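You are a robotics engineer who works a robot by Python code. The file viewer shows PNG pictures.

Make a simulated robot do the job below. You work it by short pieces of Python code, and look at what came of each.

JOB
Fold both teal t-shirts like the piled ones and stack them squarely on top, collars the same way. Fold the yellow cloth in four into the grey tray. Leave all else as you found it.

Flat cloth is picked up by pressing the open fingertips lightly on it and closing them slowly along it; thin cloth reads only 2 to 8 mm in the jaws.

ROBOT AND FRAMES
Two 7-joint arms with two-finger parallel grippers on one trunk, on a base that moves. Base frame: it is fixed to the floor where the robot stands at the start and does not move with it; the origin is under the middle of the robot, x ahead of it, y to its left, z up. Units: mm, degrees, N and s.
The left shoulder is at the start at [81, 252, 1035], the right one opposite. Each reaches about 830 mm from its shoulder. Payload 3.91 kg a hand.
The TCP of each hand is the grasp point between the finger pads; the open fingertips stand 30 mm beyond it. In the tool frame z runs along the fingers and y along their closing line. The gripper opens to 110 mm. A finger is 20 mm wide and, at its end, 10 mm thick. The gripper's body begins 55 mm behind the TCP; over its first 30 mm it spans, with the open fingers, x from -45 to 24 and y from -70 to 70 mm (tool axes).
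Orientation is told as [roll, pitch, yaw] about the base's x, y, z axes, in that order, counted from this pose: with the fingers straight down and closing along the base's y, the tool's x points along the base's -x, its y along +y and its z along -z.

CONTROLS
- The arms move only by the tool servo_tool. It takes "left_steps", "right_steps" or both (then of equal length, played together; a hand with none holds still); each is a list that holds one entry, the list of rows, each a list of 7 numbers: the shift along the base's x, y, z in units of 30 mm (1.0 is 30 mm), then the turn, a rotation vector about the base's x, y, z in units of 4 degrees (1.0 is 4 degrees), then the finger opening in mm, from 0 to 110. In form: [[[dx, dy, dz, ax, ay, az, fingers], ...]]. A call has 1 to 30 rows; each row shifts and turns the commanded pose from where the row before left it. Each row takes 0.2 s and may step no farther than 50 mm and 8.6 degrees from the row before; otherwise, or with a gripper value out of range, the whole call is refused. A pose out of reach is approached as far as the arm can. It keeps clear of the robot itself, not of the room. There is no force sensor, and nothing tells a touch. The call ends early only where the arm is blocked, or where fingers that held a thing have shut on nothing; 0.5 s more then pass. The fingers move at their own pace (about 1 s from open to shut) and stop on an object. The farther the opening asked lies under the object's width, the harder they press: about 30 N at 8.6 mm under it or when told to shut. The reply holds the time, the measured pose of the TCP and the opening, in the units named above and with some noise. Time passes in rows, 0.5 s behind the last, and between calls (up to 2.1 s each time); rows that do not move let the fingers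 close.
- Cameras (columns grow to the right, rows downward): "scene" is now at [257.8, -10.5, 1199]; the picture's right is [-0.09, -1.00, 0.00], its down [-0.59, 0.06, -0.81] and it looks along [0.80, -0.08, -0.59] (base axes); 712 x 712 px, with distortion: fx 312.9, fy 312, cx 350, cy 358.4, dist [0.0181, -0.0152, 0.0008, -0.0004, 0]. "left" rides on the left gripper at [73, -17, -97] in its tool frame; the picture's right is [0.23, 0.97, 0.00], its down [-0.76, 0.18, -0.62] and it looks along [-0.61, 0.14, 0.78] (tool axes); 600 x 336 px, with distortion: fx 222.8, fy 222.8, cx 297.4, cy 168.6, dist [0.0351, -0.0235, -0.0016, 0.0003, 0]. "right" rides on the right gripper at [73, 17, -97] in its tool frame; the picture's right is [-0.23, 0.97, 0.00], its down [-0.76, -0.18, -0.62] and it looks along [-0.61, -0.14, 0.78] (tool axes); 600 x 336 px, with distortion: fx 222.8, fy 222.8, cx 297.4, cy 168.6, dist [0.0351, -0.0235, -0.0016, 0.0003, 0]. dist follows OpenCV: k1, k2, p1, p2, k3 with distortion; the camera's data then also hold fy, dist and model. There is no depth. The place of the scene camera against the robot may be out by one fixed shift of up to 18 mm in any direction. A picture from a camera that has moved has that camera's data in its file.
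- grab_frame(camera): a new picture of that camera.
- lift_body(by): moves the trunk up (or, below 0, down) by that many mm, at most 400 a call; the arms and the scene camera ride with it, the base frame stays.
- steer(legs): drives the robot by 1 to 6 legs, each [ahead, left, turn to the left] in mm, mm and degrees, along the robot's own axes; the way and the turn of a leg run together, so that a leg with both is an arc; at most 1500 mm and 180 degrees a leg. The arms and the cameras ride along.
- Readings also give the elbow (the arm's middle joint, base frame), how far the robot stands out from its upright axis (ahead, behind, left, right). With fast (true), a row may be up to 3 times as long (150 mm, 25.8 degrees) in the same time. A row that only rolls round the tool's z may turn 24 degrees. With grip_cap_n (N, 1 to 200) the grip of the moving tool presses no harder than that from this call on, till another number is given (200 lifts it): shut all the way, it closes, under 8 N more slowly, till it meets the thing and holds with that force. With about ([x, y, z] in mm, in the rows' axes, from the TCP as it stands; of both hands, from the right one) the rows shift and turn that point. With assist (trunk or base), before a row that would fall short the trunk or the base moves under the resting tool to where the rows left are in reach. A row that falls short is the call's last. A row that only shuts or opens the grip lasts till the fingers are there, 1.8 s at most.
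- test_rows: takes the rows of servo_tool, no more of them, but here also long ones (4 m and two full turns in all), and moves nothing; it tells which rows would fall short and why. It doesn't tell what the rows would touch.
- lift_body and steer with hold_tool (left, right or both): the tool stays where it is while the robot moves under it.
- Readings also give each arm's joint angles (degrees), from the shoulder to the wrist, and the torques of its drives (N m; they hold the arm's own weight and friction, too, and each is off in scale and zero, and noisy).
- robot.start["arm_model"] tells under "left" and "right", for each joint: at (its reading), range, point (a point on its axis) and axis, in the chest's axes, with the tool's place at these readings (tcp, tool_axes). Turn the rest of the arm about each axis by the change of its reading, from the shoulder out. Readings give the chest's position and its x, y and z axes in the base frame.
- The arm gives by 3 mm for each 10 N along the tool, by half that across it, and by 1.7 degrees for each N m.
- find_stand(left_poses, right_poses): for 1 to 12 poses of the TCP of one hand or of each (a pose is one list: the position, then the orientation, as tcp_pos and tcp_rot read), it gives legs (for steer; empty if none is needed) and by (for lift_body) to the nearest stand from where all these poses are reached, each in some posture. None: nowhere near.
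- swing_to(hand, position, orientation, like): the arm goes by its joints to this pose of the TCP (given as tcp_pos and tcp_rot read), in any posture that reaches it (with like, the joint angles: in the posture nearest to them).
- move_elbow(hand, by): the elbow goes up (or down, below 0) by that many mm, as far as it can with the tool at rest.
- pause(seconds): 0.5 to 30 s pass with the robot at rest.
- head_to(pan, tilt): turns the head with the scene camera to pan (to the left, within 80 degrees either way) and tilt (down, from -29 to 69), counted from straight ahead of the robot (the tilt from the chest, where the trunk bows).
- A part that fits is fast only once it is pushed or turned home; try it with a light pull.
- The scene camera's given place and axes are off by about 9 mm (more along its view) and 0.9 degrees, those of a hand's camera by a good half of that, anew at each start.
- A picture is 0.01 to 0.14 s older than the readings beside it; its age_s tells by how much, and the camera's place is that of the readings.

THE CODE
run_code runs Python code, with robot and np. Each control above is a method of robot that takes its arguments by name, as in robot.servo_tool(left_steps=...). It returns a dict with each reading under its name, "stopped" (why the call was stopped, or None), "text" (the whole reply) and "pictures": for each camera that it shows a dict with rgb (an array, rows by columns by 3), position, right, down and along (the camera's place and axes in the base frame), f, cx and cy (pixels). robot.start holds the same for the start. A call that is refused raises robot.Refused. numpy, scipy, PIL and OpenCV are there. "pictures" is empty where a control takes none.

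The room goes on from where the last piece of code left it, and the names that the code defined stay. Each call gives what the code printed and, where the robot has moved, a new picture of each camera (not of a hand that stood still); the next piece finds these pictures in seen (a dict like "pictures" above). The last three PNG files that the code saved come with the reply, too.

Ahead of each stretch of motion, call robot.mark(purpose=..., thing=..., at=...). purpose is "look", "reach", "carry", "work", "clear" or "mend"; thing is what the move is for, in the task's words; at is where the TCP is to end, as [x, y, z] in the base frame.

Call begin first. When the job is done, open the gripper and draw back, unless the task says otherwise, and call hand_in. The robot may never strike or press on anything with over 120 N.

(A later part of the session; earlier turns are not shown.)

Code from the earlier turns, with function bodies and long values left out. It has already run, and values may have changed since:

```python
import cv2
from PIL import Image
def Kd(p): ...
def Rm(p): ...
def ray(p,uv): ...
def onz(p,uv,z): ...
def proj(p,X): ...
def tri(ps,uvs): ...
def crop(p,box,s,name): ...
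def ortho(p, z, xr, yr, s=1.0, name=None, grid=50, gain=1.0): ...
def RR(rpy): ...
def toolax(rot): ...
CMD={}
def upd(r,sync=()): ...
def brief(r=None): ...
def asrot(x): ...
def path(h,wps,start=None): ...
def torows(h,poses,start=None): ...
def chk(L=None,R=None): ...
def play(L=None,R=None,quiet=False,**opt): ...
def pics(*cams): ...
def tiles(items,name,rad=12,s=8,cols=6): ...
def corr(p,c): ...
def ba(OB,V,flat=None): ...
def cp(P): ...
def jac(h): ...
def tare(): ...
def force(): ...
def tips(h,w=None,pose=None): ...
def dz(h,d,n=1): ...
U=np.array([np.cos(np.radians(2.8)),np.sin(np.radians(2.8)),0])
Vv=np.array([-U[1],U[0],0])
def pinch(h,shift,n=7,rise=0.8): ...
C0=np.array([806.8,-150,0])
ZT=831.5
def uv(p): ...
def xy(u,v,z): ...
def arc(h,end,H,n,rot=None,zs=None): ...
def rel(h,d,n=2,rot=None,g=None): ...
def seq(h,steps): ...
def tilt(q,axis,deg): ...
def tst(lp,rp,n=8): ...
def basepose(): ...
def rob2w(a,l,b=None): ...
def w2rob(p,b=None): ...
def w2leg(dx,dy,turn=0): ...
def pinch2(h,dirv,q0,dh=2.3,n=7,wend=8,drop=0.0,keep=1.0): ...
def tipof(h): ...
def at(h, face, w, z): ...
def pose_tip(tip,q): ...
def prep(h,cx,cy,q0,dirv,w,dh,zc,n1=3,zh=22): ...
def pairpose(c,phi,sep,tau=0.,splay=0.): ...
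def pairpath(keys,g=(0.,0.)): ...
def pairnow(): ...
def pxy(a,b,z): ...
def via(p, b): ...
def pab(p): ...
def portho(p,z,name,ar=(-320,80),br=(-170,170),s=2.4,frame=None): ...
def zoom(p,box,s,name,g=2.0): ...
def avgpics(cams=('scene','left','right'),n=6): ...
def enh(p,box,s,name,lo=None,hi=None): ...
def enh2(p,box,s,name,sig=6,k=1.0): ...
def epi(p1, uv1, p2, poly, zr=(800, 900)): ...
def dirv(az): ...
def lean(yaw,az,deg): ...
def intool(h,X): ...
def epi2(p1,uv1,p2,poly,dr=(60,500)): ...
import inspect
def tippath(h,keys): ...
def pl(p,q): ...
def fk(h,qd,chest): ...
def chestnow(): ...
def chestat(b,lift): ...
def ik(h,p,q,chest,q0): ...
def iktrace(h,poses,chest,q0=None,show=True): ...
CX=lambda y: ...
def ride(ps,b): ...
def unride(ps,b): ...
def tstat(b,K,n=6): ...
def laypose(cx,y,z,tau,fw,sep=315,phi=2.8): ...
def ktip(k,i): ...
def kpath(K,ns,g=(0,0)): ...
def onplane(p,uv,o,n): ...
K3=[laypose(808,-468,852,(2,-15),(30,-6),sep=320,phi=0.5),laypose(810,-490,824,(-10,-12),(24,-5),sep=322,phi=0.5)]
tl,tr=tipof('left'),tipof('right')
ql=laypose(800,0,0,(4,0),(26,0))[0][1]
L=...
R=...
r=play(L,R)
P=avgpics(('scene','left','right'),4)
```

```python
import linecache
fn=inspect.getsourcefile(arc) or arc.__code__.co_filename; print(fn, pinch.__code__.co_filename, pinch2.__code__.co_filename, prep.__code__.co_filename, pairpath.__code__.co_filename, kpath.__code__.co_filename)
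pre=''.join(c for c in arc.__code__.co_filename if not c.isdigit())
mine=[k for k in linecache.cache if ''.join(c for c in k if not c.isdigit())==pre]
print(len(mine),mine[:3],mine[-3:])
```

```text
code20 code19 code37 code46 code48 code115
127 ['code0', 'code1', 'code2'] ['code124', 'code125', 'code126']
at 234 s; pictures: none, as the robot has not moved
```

```python
U1,V1,C1=U.copy(),Vv.copy(),C0.copy()
A2=-3.6; U=dirv(A2); Vv=dirv(A2+90); C0=np.array([826.,-237,0])
for nm,pt in dict(farsl=(1062,-140),farsl2=(1035,-242),farhem=(985,-527),farpit=(1002,-250),nearsl=(570,-132),nearsl2=(610,-227),nearpit=(650,-220),nearhem=(630,-510),n1=(790,-30),n2=(885,-31)).items(): print(nm,np.round(uv(pt)))
S3=(328,-255,-8); b=basepose()
robot.mark(purpose='reach',thing='second teal t-shirt, far sleeve and hem corner',at=[1022,-158,870])
r=robot.steer(legs=[w2leg(S3[0]-b[0][0],S3[1]-b[0][1],S3[2]-b[1])]); upd(r,('left','right')); brief(r)
r=robot.head_to(pan=0,tilt=48); upd(r)
P=avgpics(('scene',),4); P2b=P
ortho(P['scene'],804,(500,1150),(-620,60),1.5,'a.png',gain=1.5)
L=path('left',[(10,[1018,-150,880],[0,0,A2-90],38)]); R=path('right',[(10,[950,-503,885],[0,0,A2+90],38)])
chk(L,R)
```

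```text
farsl [229. 112.]
farsl2 [209.   8.]
farhem [ 177. -279.]
farpit [176.  -2.]
nearsl [-262.   89.]
nearsl2 [-216.   -4.]
nearpit [-177.    6.]
nearhem [-178. -285.]
n1 [-49. 204.]
n2 [ 46. 209.]
left [832.6, 130.7, 989.4] [11.7, 0.1, -78.0] w 36.9 err [0. 0. 0.] q [128.6, 80.2, -70.1, 113.6, 91.2, -105.3, -37.7] tq [9.83, -1.84, 7.4, -2.23, -0.09, -0.07, -0.22] el [570.0, 296.0, 1054.0]
right [850.6, -482.5, 1004.2] [0.1, -0.2, 101.9] w 36.2 err [0. 0. 0.] q [143.5, 31.1, -91.7, 87.8, 106.9, -99.0, -52.0] tq [22.98, -1.71, 7.7, -1.28, 0.11, 0.01, 0.2] el [633.9, -695.1, 1138.0]
t 235.4 base [329.6, -252.5, -7.9] chest [392.1, -260.0, 1048.0] out [610.0, 320.0, 640.0, 470.0]
left 10 max step 35.4 max turn 1.96
right 10 max step 15.600000000000001 max turn 1.56
every row is in reach
at 237 s; pictures: scene, right, left, a.png
```

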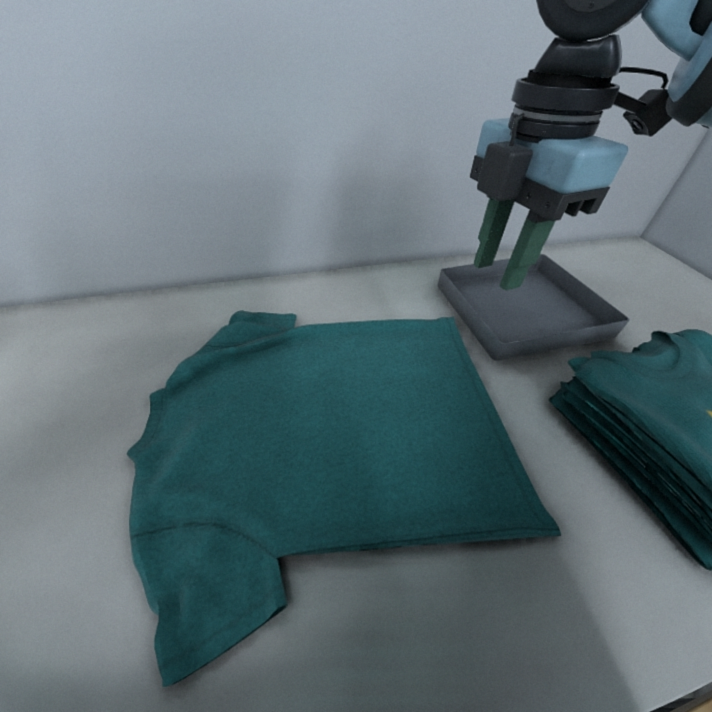

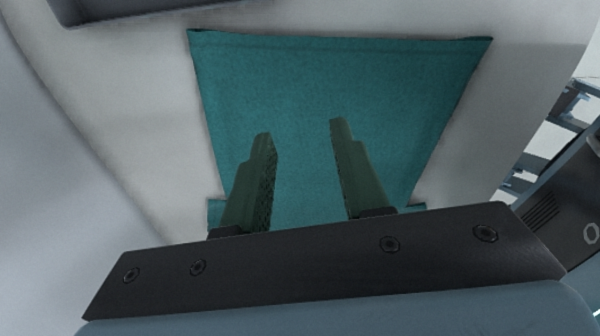

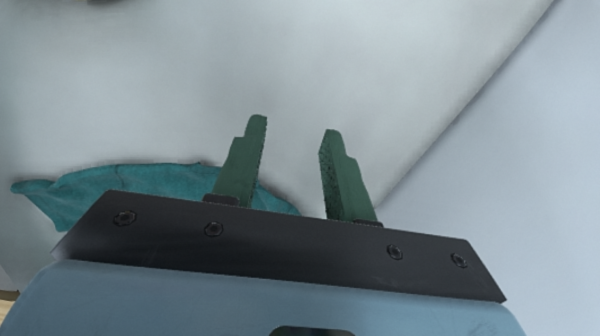

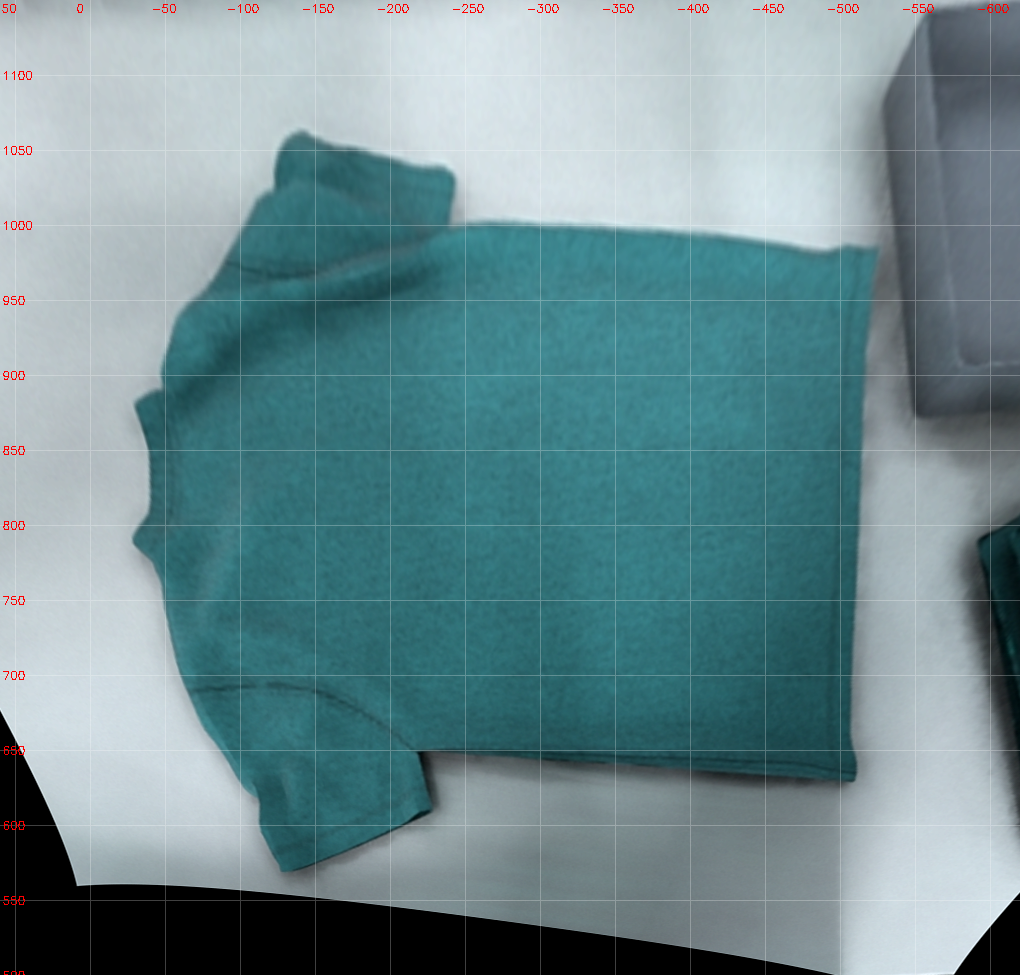

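```python
r=play(L,R)
P=avgpics(('scene','left','right'),3); P2c=P
enh(P['left'],(120,40,440,220),3.2,'a.png')
ortho(P['left'],806,(880,1100),(-280,-30),3.5,'b.png',gain=1.6,grid=20)
ortho(P['right'],804,(860,1060),(-600,-420),4,'c.png',gain=1.6,grid=20)
```

```text
left [1017.2, -150.1, 880.4] [-0.1, -0.2, -93.5] w 36.9 err [-0.8 -0.1  0.4] q [121.6, 21.4, -78.5, 57.1, 82.7, -97.9, -50.5] tq [21.46, -0.4, 6.27, 0.13, 0.02, -0.1, -0.2] el [774.0, 36.0, 1031.9]
right [949.7, -504.6, 885.7] [0.2, -0.2, 86.5] w 36.2 err [-0.3 -1.6  0.7] q [131.1, 21.4, -97.0, 62.9, 98.4, -89.3, -53.4] tq [26.55, -1.21, 7.28, -0.24, 0.1, -0.04, 0.15] el [676.9, -647.9, 1075.1]
t 239.9 base [329.7, -252.7, -7.9] chest [392.1, -260.1, 1048.5] out [720.0, 320.0, 420.0, 420.0]
at 240 s; pictures: scene, right, left, a.png, b.png, c.png
```

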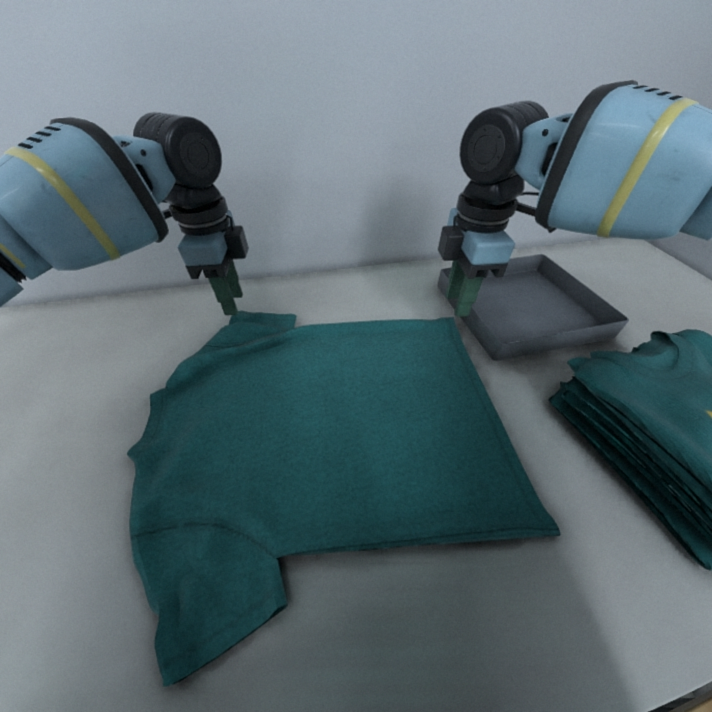

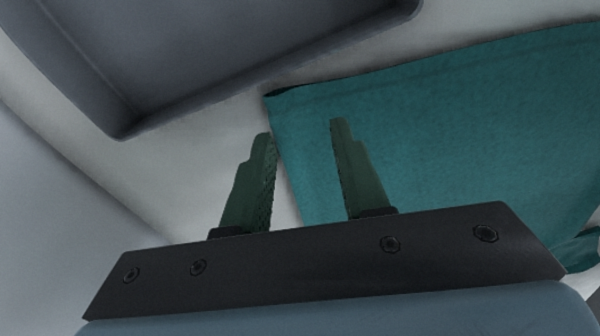

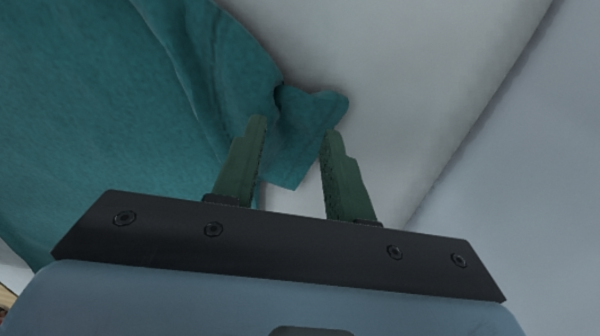

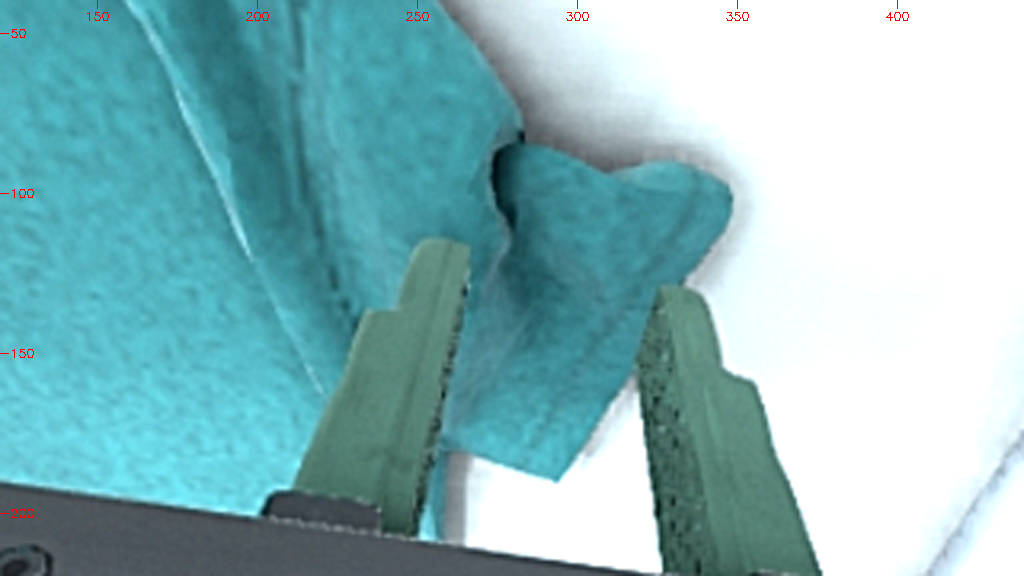

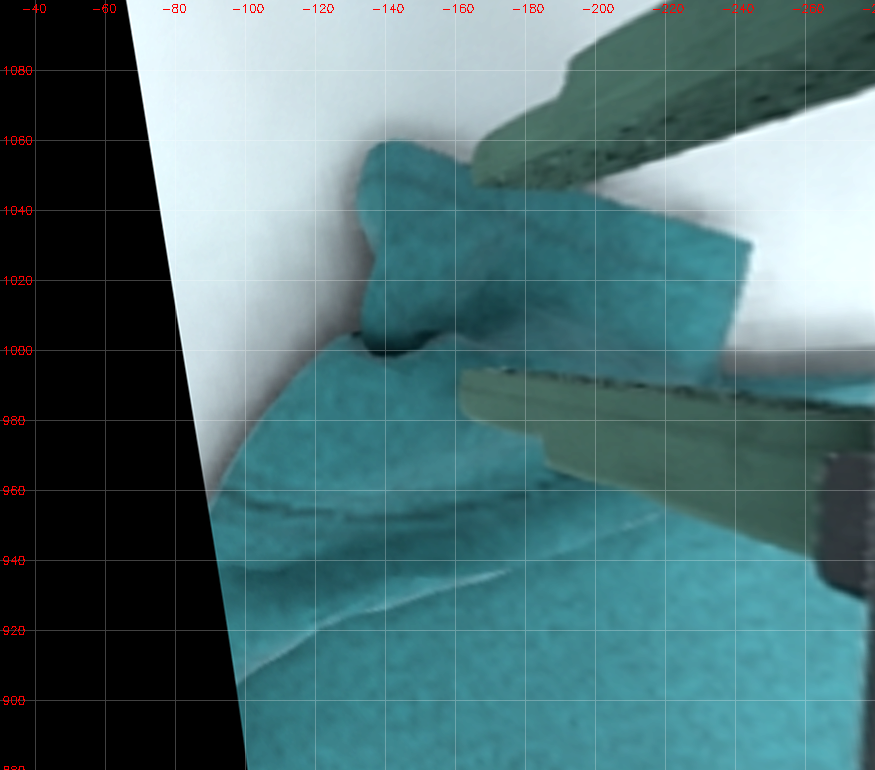

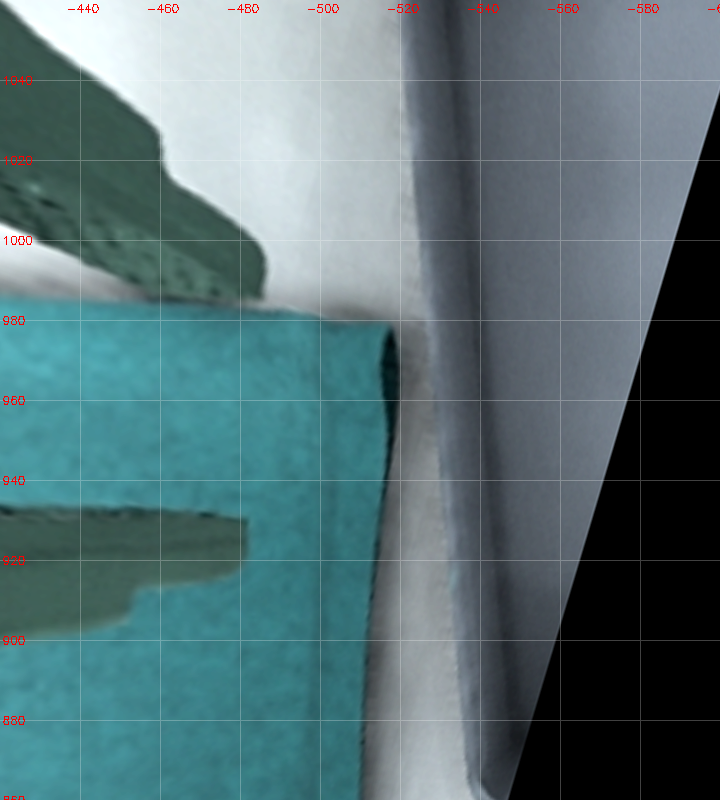

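```python
ql=[0,0,A2-90]; qr=[0,0,A2+90]
L=prep('left',1027,-171,ql,-U,30,0.8,829.5,zh=14); R=prep('right',954,-501,qr,-U,38,0.5,829.5,zh=14)
chk(L,R)
r=play(L,R)
P=pics('left','right')
zoom(P['right'],(200,70,400,200),5,'a.png',1.5)
zoom(P['left'],(200,70,400,200),5,'b.png',1.5)
```

```text
left 6 max step 18.6 max turn 0.4
right 6 max step 17.4 max turn 0.2
every row is in reach
left [1027.2, -171.0, 831.2] [-0.9, -0.2, -93.4] w 30.2 err [-0.4  0.   1.7] q [119.1, 16.0, -82.1, 48.7, 82.9, -92.7, -53.2] tq [20.49, -0.59, 5.4, 0.01, -0.14, -0.04, -0.29] el [776.0, 4.8, 1014.0]
right [953.7, -501.9, 831.1] [0.6, 0.0, 86.6] w 36.2 err [-0.6 -0.9  1.6] q [126.9, 20.0, -99.6, 61.0, 97.1, -84.6, -54.1] tq [26.03, -0.9, 6.86, -0.09, 0.1, -0.01, 0.2] el [682.1, -641.3, 1049.0]
t 241.5 base [329.7, -252.7, -7.9] chest [392.0, -260.0, 1047.7] out [740.0, 320.0, 390.0, 410.0]
at 242 s; pictures: scene, right, left, a.png, b.png
```

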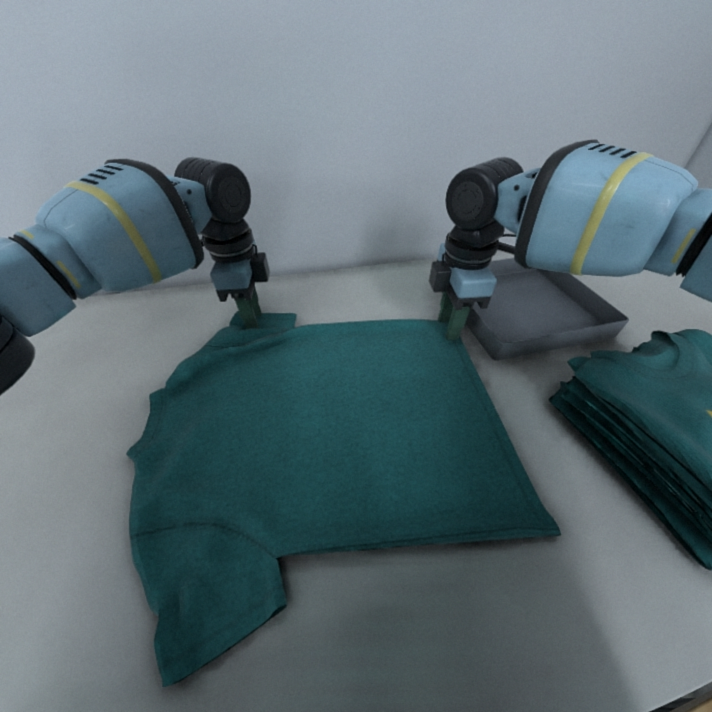

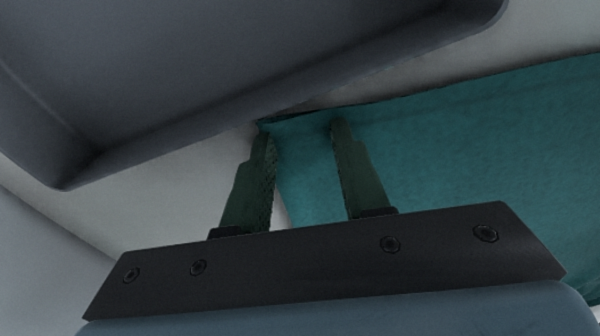

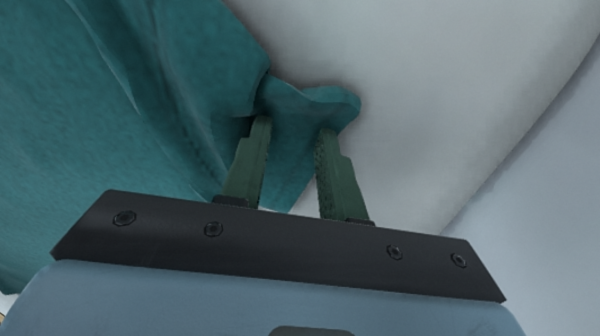

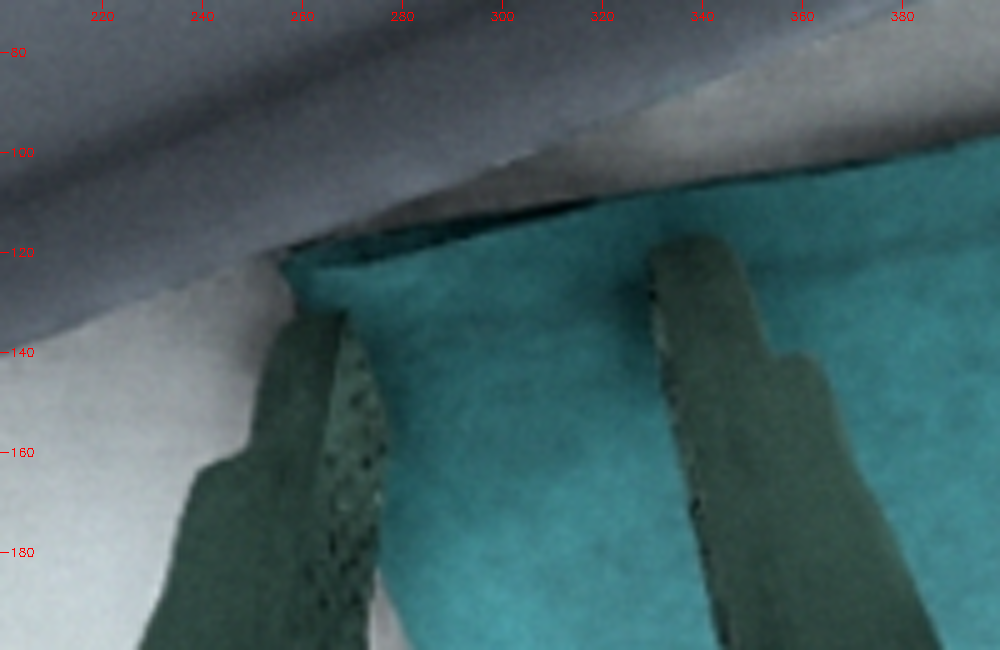

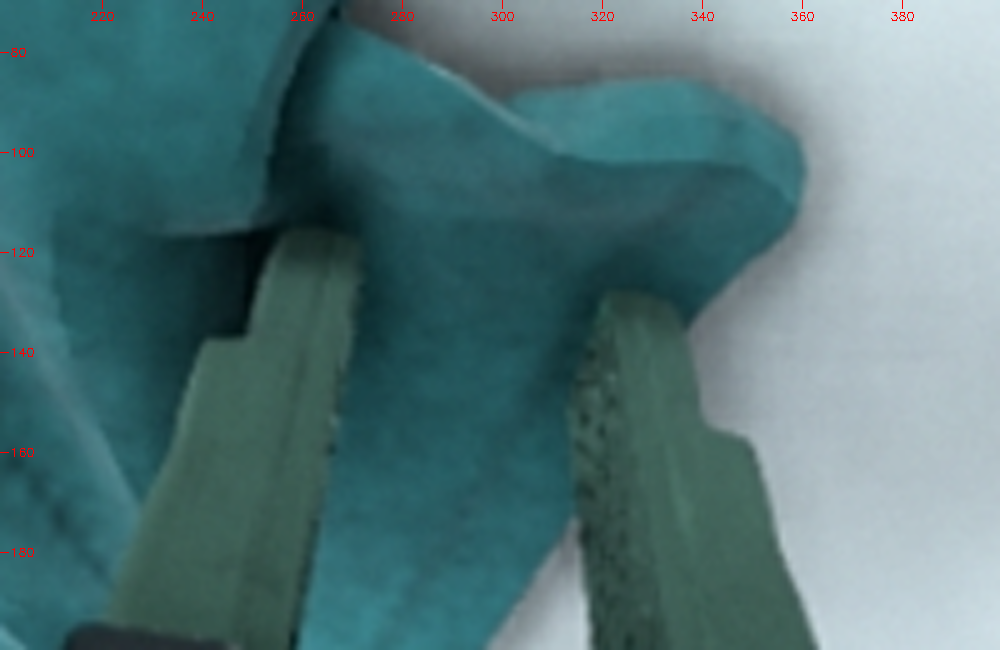

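```python
CMD['right']=CMD['right'][:2]+(36.2,)
robot.mark(purpose="work",thing="second teal t-shirt, pinch far side",at=[1016,-170,829])
r=play(pinch2('left',-U,ql,dh=0.8,drop=0.5,n=6)+[],pinch2('right',-U,qr,dh=0.5,drop=0.5,n=6))
P=pics('left','right')
zoom(P['right'],(200,70,400,200),5,'a.png',1.5)
zoom(P['left'],(200,70,400,200),5,'b.png',1.5)
print(uv(tipof('left')),uv(tipof('right')))
```

```text
left [1017.0, -170.6, 831.0] [-2.6, -0.1, -93.5] w 2.3 err [-0.4 -0.2  2. ] q [118.7, 16.9, -81.6, 51.0, 83.6, -94.3, -52.0] tq [19.45, 0.05, 5.63, -0.05, 0.02, -0.28, -0.27] el [775.8, 10.2, 1012.0]
right [940.7, -501.2, 830.5] [1.7, -0.1, 86.6] w 3.7 err [-0.1 -1.   1.5] q [126.9, 21.8, -99.3, 64.8, 97.3, -85.3, -52.1] tq [25.06, -1.83, 6.34, -0.23, 0.18, -0.13, 0.22] el [678.2, -651.0, 1049.0]
t 243.7 base [329.7, -252.7, -7.9] chest [391.8, -260.0, 1047.7] out [730.0, 320.0, 390.0, 420.0]
(np.float64(185.4591981251479), np.float64(78.4906585016579)) (np.float64(130.22411839455754), np.float64(-255.44186980531157))
at 244 s; pictures: scene, right, left, a.png, b.png
```

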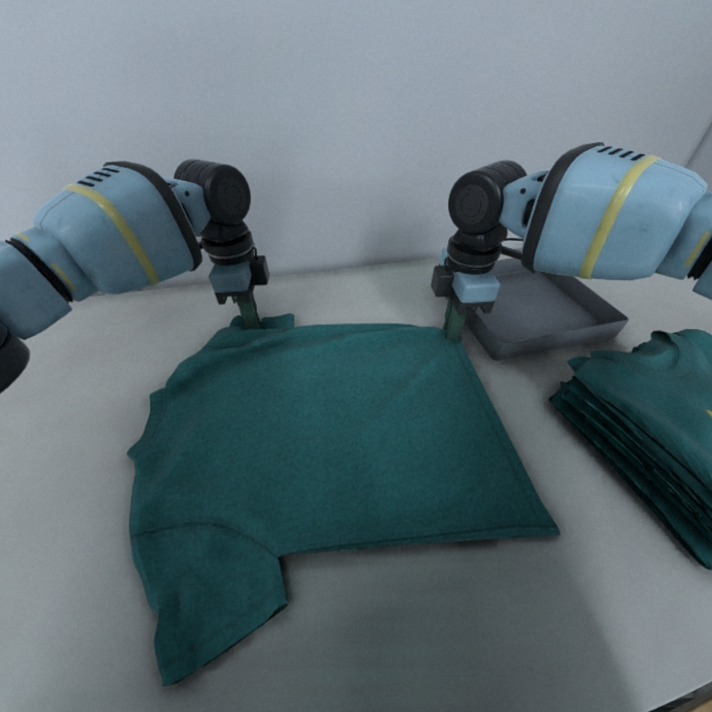

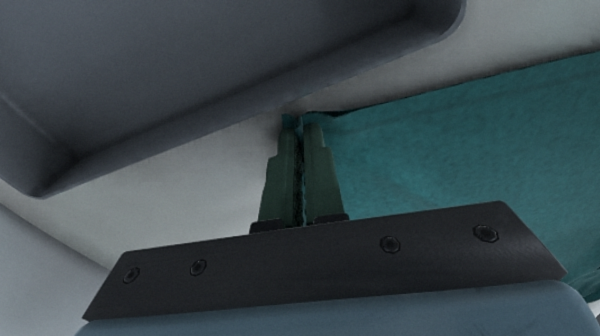

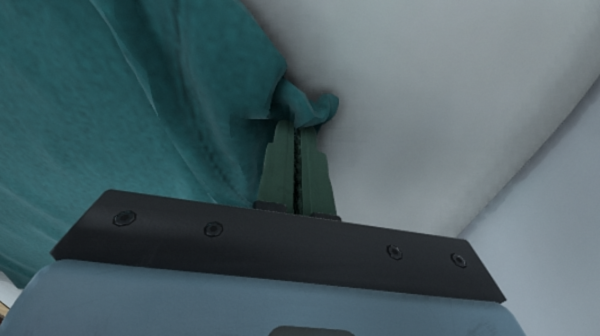

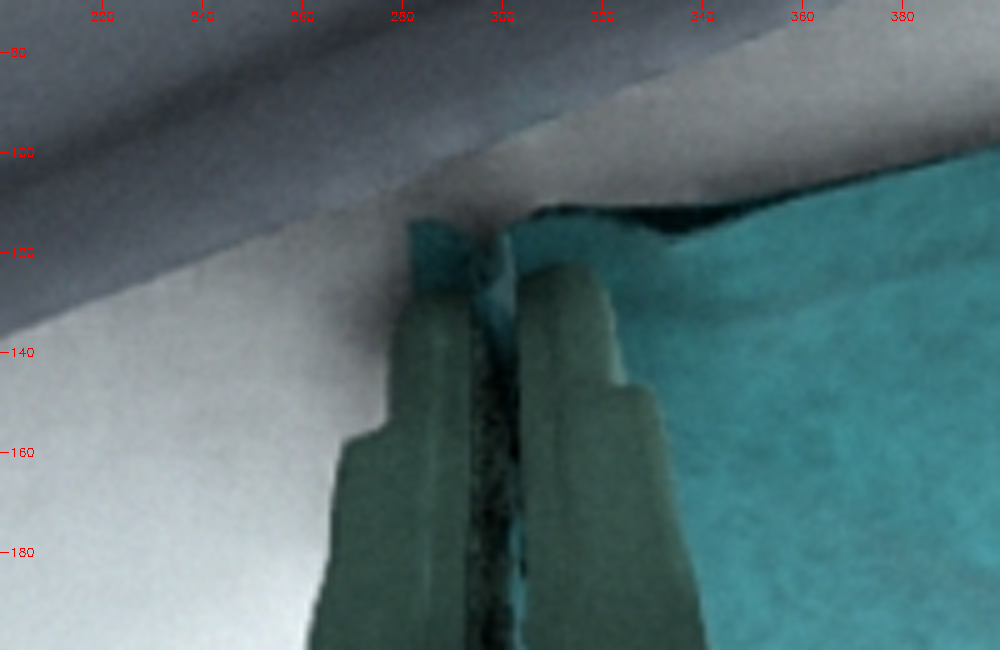

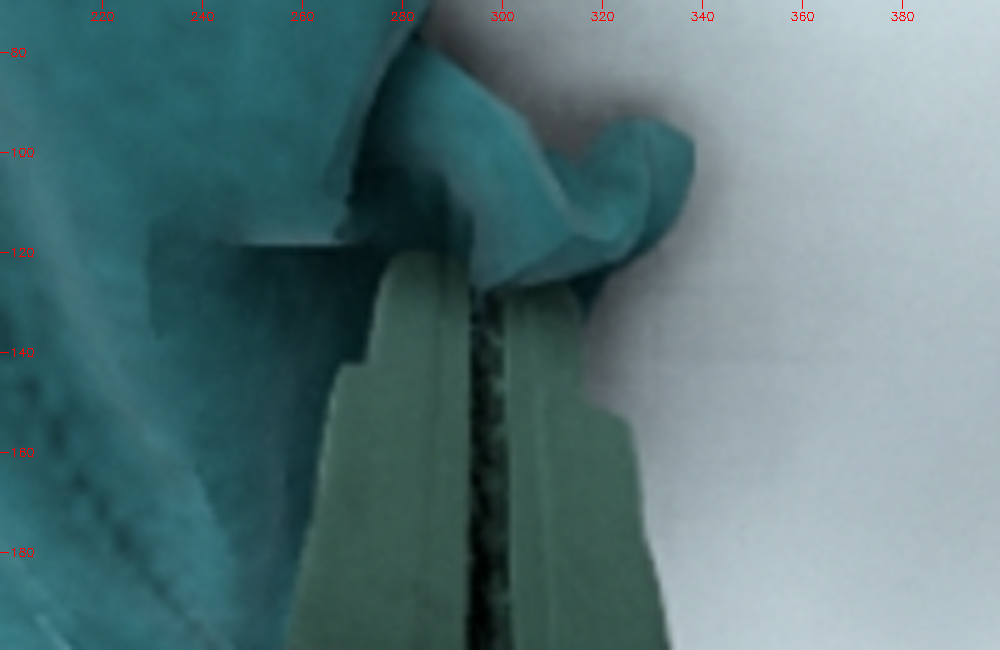

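```python
L=path('left',[(1,xy(188,78,838),ql,None),(4,xy(214,68,846),None,None)])
chk(L)
robot.mark(purpose="work",thing="second teal t-shirt, draw the far sleeve smooth",at=[float(v) for v in L[-1][0]])
r=play(L)
P=avgpics(('scene','left'),3)
ortho(P['scene'],804,(500,1150),(-620,60),1.5,'a.png',gain=1.5)
enh(P['left'],(0,0,440,260),2.4,'b.png')
```

```text
left 5 max step 10.5 max turn 2.56
every row is in reach
left [1043.6, -181.7, 846.7] [-0.1, -0.3, -93.6] w 2.3 err [-0.2  0.9  0.7] q [120.9, 10.7, -81.0, 38.8, 81.9, -93.0, -57.9] tq [22.99, -0.82, 5.55, -0.41, 0.05, 0.02, -0.29] el [777.1, -26.3, 1024.1]
right [940.8, -500.9, 830.6] [1.7, -0.1, 86.6] w 3.7 err [ 0.  -0.7  1.6] q [126.9, 21.7, -99.3, 64.8, 97.3, -85.3, -52.1] tq [24.65, -1.06, 6.38, -0.24, 0.04, 0.05, 0.21] el [678.2, -651.0, 1049.0]
t 245.2 base [329.7, -252.7, -7.9] chest [392.0, -259.9, 1047.7] out [760.0, 320.0, 360.0, 420.0]
at 245 s; pictures: scene, left, a.png, b.png
```

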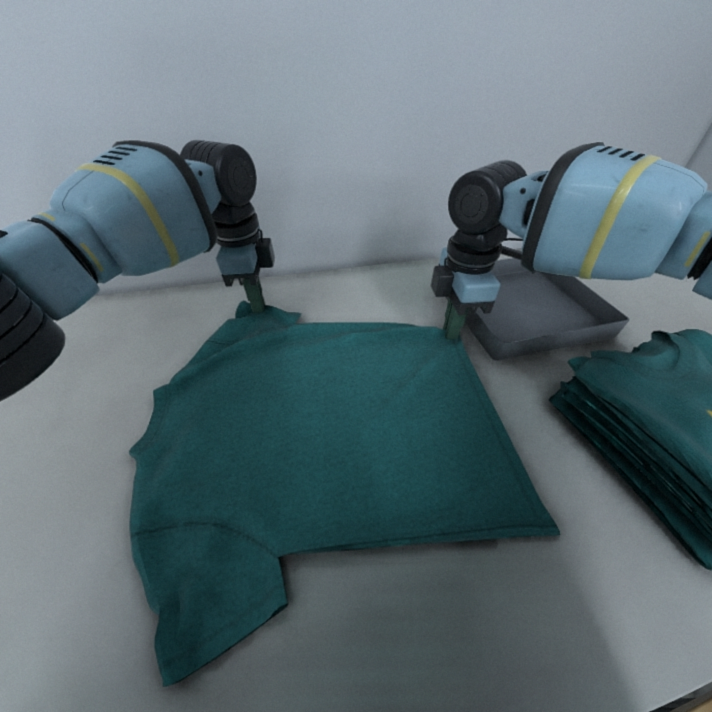

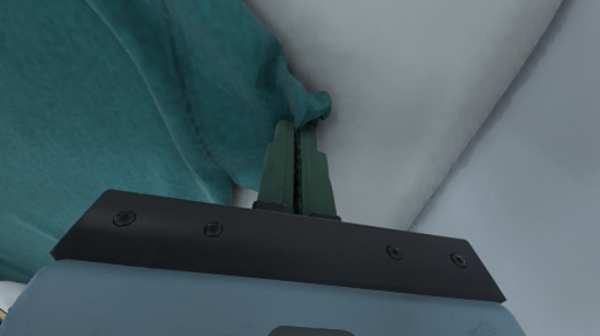

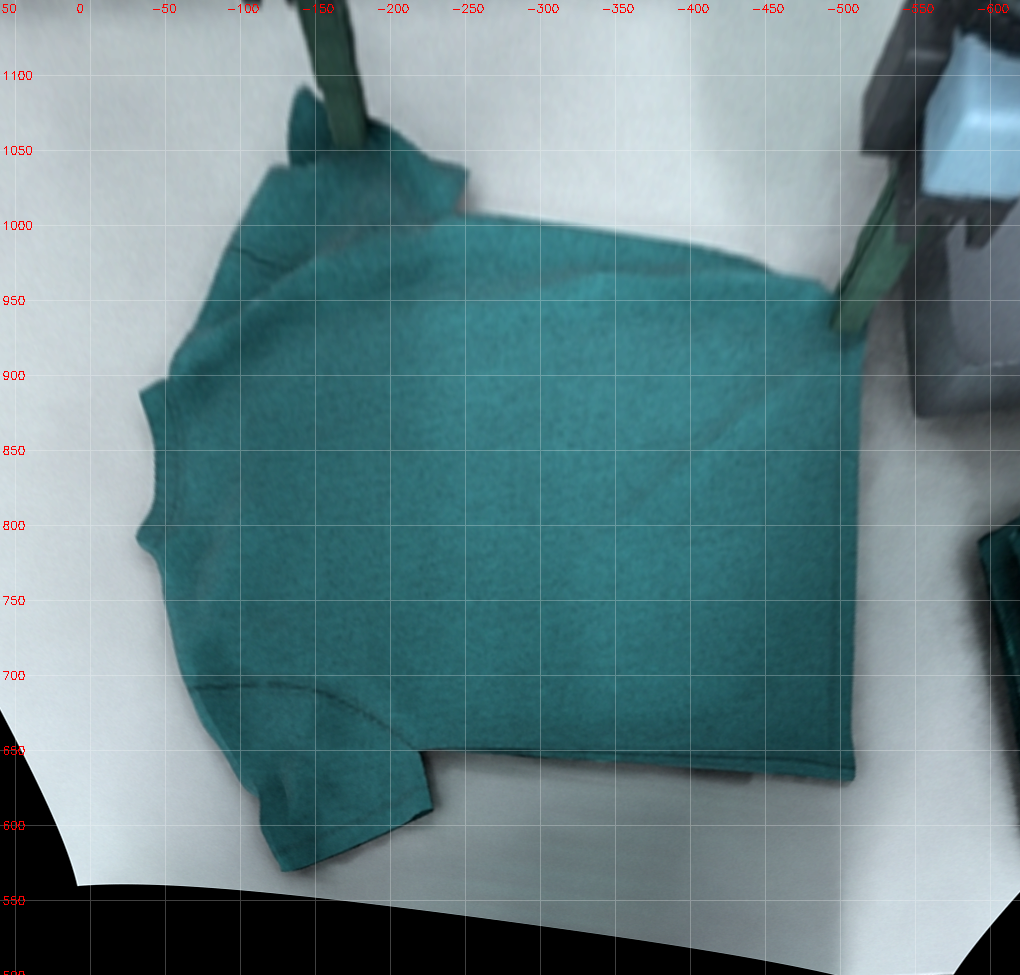

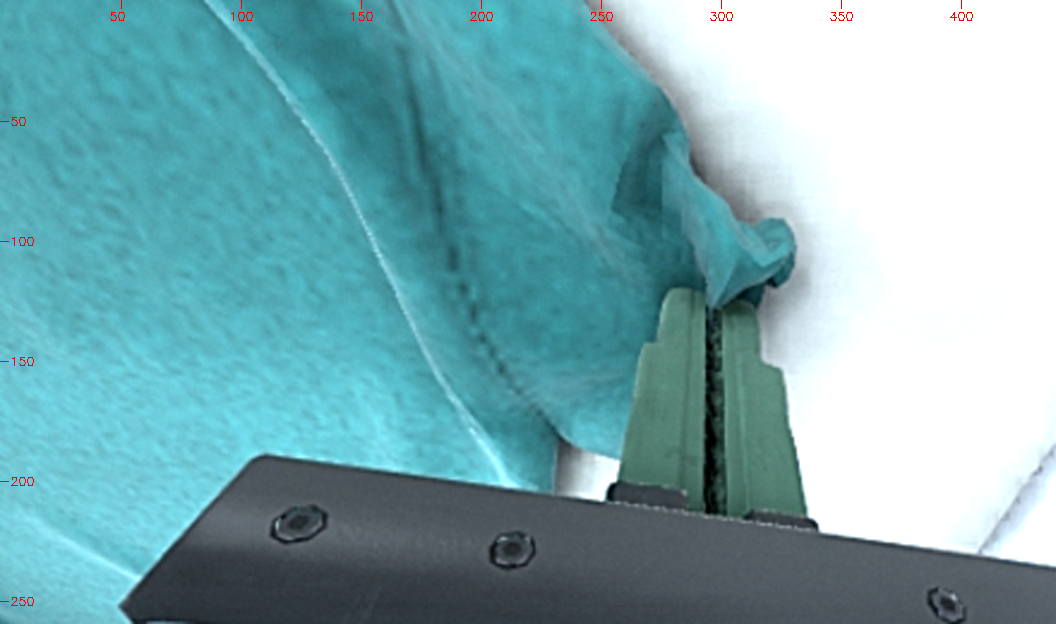

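```python
vl=uv(CMD['left'][0])[1];vr=uv(CMD['right'][0])[1]
L=arc('left',xy(16,vl+2,ZT+25),72,13); R=arc('right',xy(82,vr,ZT+19),25,13,rot=qr)
chk(L,R)
robot.mark(purpose="work",thing="second teal t-shirt, fold far side in",at=[float(v) for v in L[-1][0]])
r=play(L,R)
P=avgpics(('scene','left','right'),3)
def uvortho(p,z,name,ur=(-300,300),vr=(-330,260),s=1.6,gain=1.5,grid=50):
    us=np.arange(ur[1],ur[0],-1/s); vs=np.arange(vr[1],vr[0],-1/s); UU,VV=np.meshgrid(us,vs,indexing='ij')
    X=C0+UU[...,None]*U+VV[...,None]*Vv+[0,0,z]; c=(X.reshape(-1,3)-np.array(p['position']))@Rm(p); K,d=Kd(p)
    zz=np.where(c[:,2]>1,c[:,2],np.nan); x=c[:,0]/zz;y=c[:,1]/zz;r2=x*x+y*y; rad=1+d[0]*r2+d[1]*r2**2
    u=K[0,0]*(x*rad+2*d[2]*x*y+d[3]*(r2+2*x*x))+K[0,2]; v=K[1,1]*(y*rad+d[2]*(r2+2*y*y)+2*d[3]*x*y)+K[1,2]
    bad=~(r2<3.2); u[bad]=-10;v[bad]=-10
    im=cv2.remap(np.ascontiguousarray(p['rgb']),u.reshape(UU.shape).astype(np.float32),v.reshape(UU.shape).astype(np.float32),cv2.INTER_CUBIC)
    im=np.clip(im*float(gain),0,255).astype(np.uint8); ov=im.copy()
    gu=np.arange(np.ceil(ur[0]/grid)*grid,ur[1],grid); gv=np.arange(np.ceil(vr[0]/grid)*grid,vr[1],grid)
    for g in gu: r_=int((ur[1]-g)*s); cv2.line(ov,(0,r_),(im.shape[1],r_),(255,255,255),1)
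    for g in gv: r_=int((vr[1]-g)*s); cv2.line(ov,(r_,0),(r_,im.shape[0]),(255,255,255),1)
    im=cv2.addWeighted(im,.75,ov,.25,0)
    for g in gu: cv2.putText(im,str(int(g)),(2,int((ur[1]-g)*s)+4),0,0.38,(255,0,0),1)
    for g in gv: cv2.putText(im,str(int(g)),(int((vr[1]-g)*s)-12,12),0,0.38,(255,0,0),1)
    Image.fromarray(im).save(name)
uvortho(P['scene'],808,'a.png')
uvortho(P['left'],808,'b.png',ur=(-60,200),vr=(-60,260),s=3,grid=20)
uvortho(P['right'],808,'c.png',ur=(-60,200),vr=(-330,-60),s=3,grid=20)
```

```text
left 13 max step 26.1 max turn 0.0
right 13 max step 8.100000000000001 max turn 0.2
every row is in reach
left [845.5, -167.9, 857.0] [-0.2, 0.0, -93.5] w 2.3 err [-0.9  0.2  0.5] q [116.5, 36.7, -79.2, 106.4, 86.5, -97.9, -16.6] tq [17.5, 0.41, 8.32, -0.55, 0.07, -0.04, -0.23] el [747.9, 122.0, 1006.9]
right [892.0, -498.4, 851.1] [0.0, 0.0, 86.6] w 3.6 err [ 0.2 -1.3  0.6] q [130.2, 30.0, -99.3, 83.4, 96.3, -84.7, -41.8] tq [24.83, -1.14, 7.95, -0.03, 0.02, -0.01, 0.22] el [654.1, -692.9, 1066.0]
t 248.5 base [329.7, -252.7, -7.9] chest [392.1, -260.0, 1048.3] out [650.0, 320.0, 500.0, 470.0]
at 249 s; pictures: scene, right, left, a.png, b.png, c.png
```

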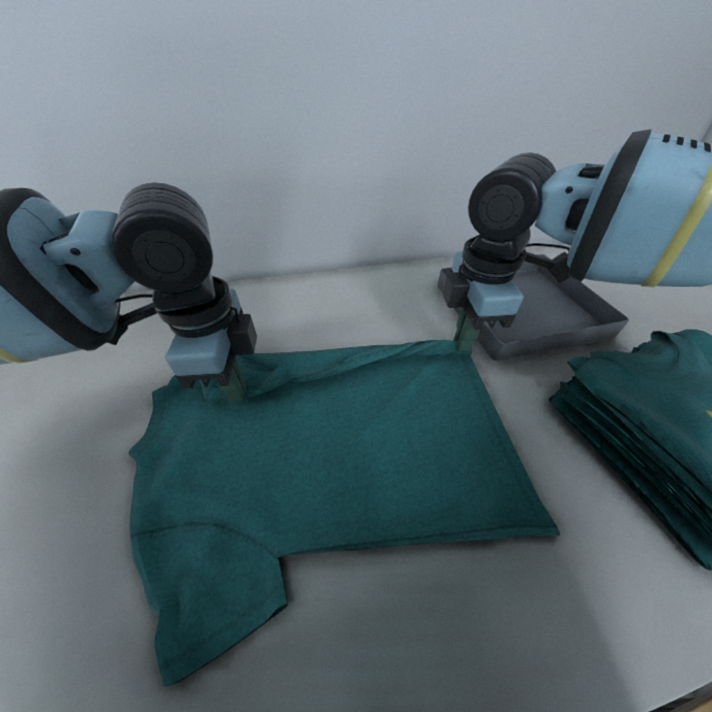

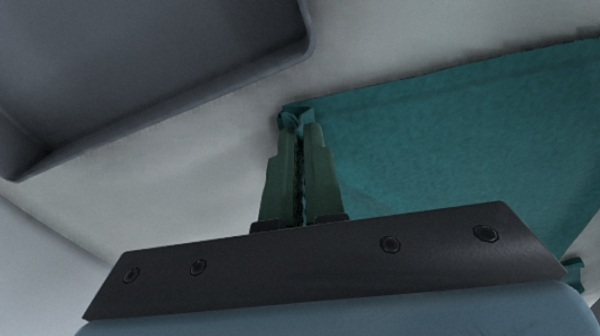

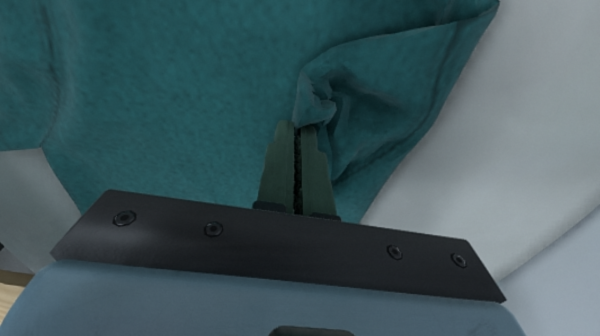

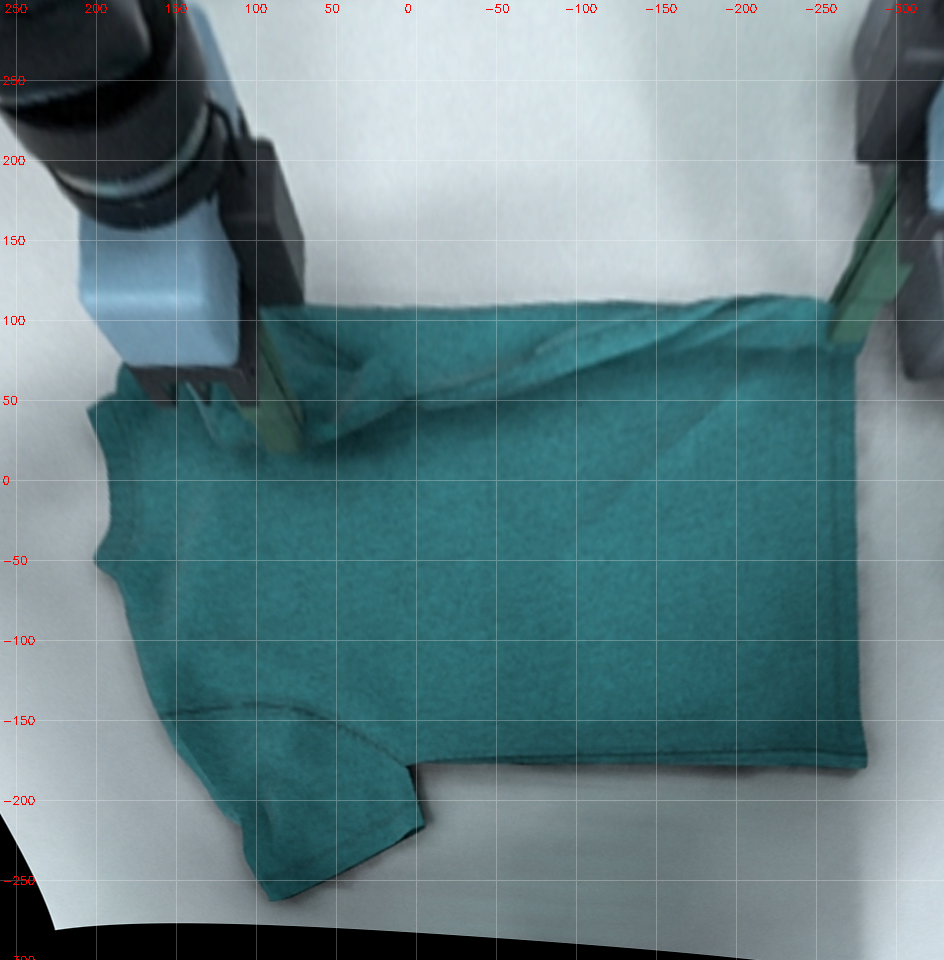

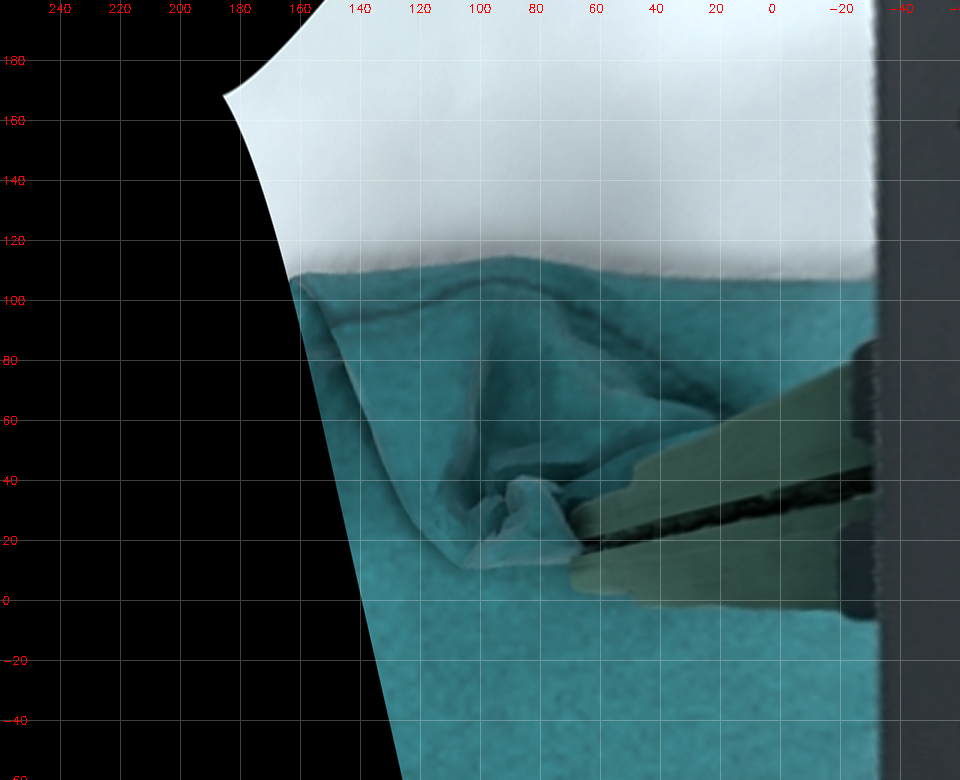

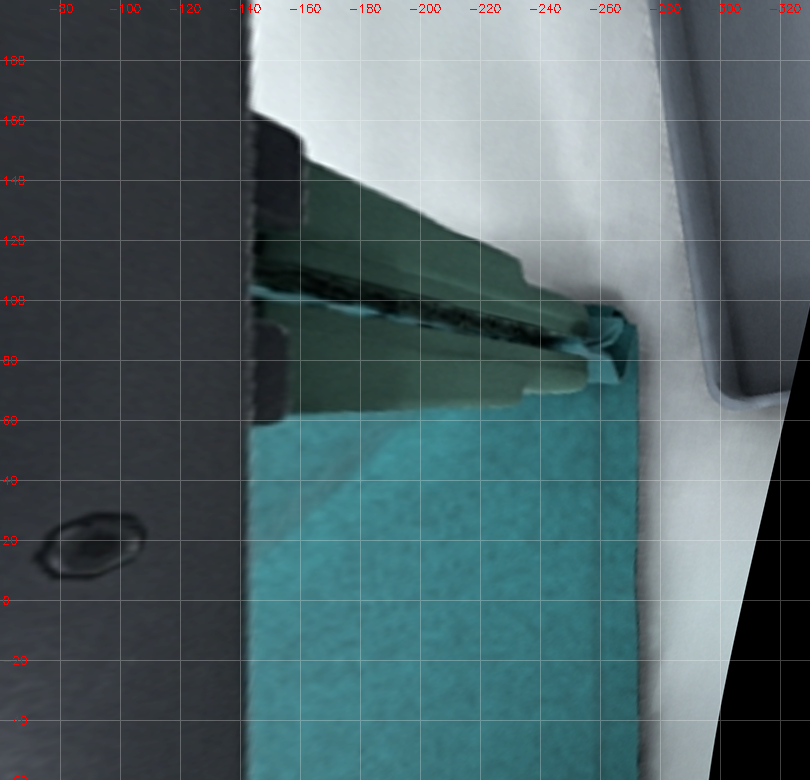

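```python
L=seq('left',[(3,-21*U+[0,0,-2],None,None),(3,-2*U,None,36),(1,-3*U+[0,0,-5],None,None),(5,-56*U,None,None),(2,-10*U+[0,0,45],None,40)])
R=seq('right',[(3,-10*U+[0,0,-1],None,None),(3,-4*U,None,36),(1,-3*U+[0,0,-4.5],None,None),(5,-54*U,None,None),(2,-10*U+[0,0,50],None,40)])
robot.mark(purpose="clear",thing="second teal t-shirt, smooth the folded edge and lift off",at=[float(v) for v in L[-1][0]])
r=play(L,R)
P=avgpics(('scene','left','right'),3)
uvortho(P['scene'],808,'a.png')
uvortho(P['left'],808,'b.png',ur=(-160,160),vr=(-60,260),s=3,grid=20)
uvortho(P['right'],808,'c.png',ur=(-160,160),vr=(-330,-60),s=3,grid=20)
```

```text
left [754.0, -162.7, 894.7] [0.0, -0.1, -93.5] w 39.0 err [-0.5 -0.3  0.2] q [119.0, 40.0, -75.4, 125.4, 93.7, -101.4, -0.2] tq [14.66, -0.61, 7.22, -1.67, 0.08, -0.06, -0.3] el [741.1, 140.0, 1021.0]
right [810.2, -492.6, 895.0] [-0.2, 0.1, 86.6] w 40.4 err [-0.8 -0.6  0. ] q [135.6, 39.1, -96.9, 104.9, 98.7, -88.2, -29.4] tq [21.66, -2.53, 8.02, -0.97, 0.16, -0.05, 0.17] el [617.9, -734.1, 1090.1]
t 251.9 base [329.7, -252.7, -7.9] chest [392.4, -260.0, 1047.6] out [570.0, 320.0, 520.0, 510.0]
at 252 s; pictures: scene, right, left, a.png, b.png, c.png
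```

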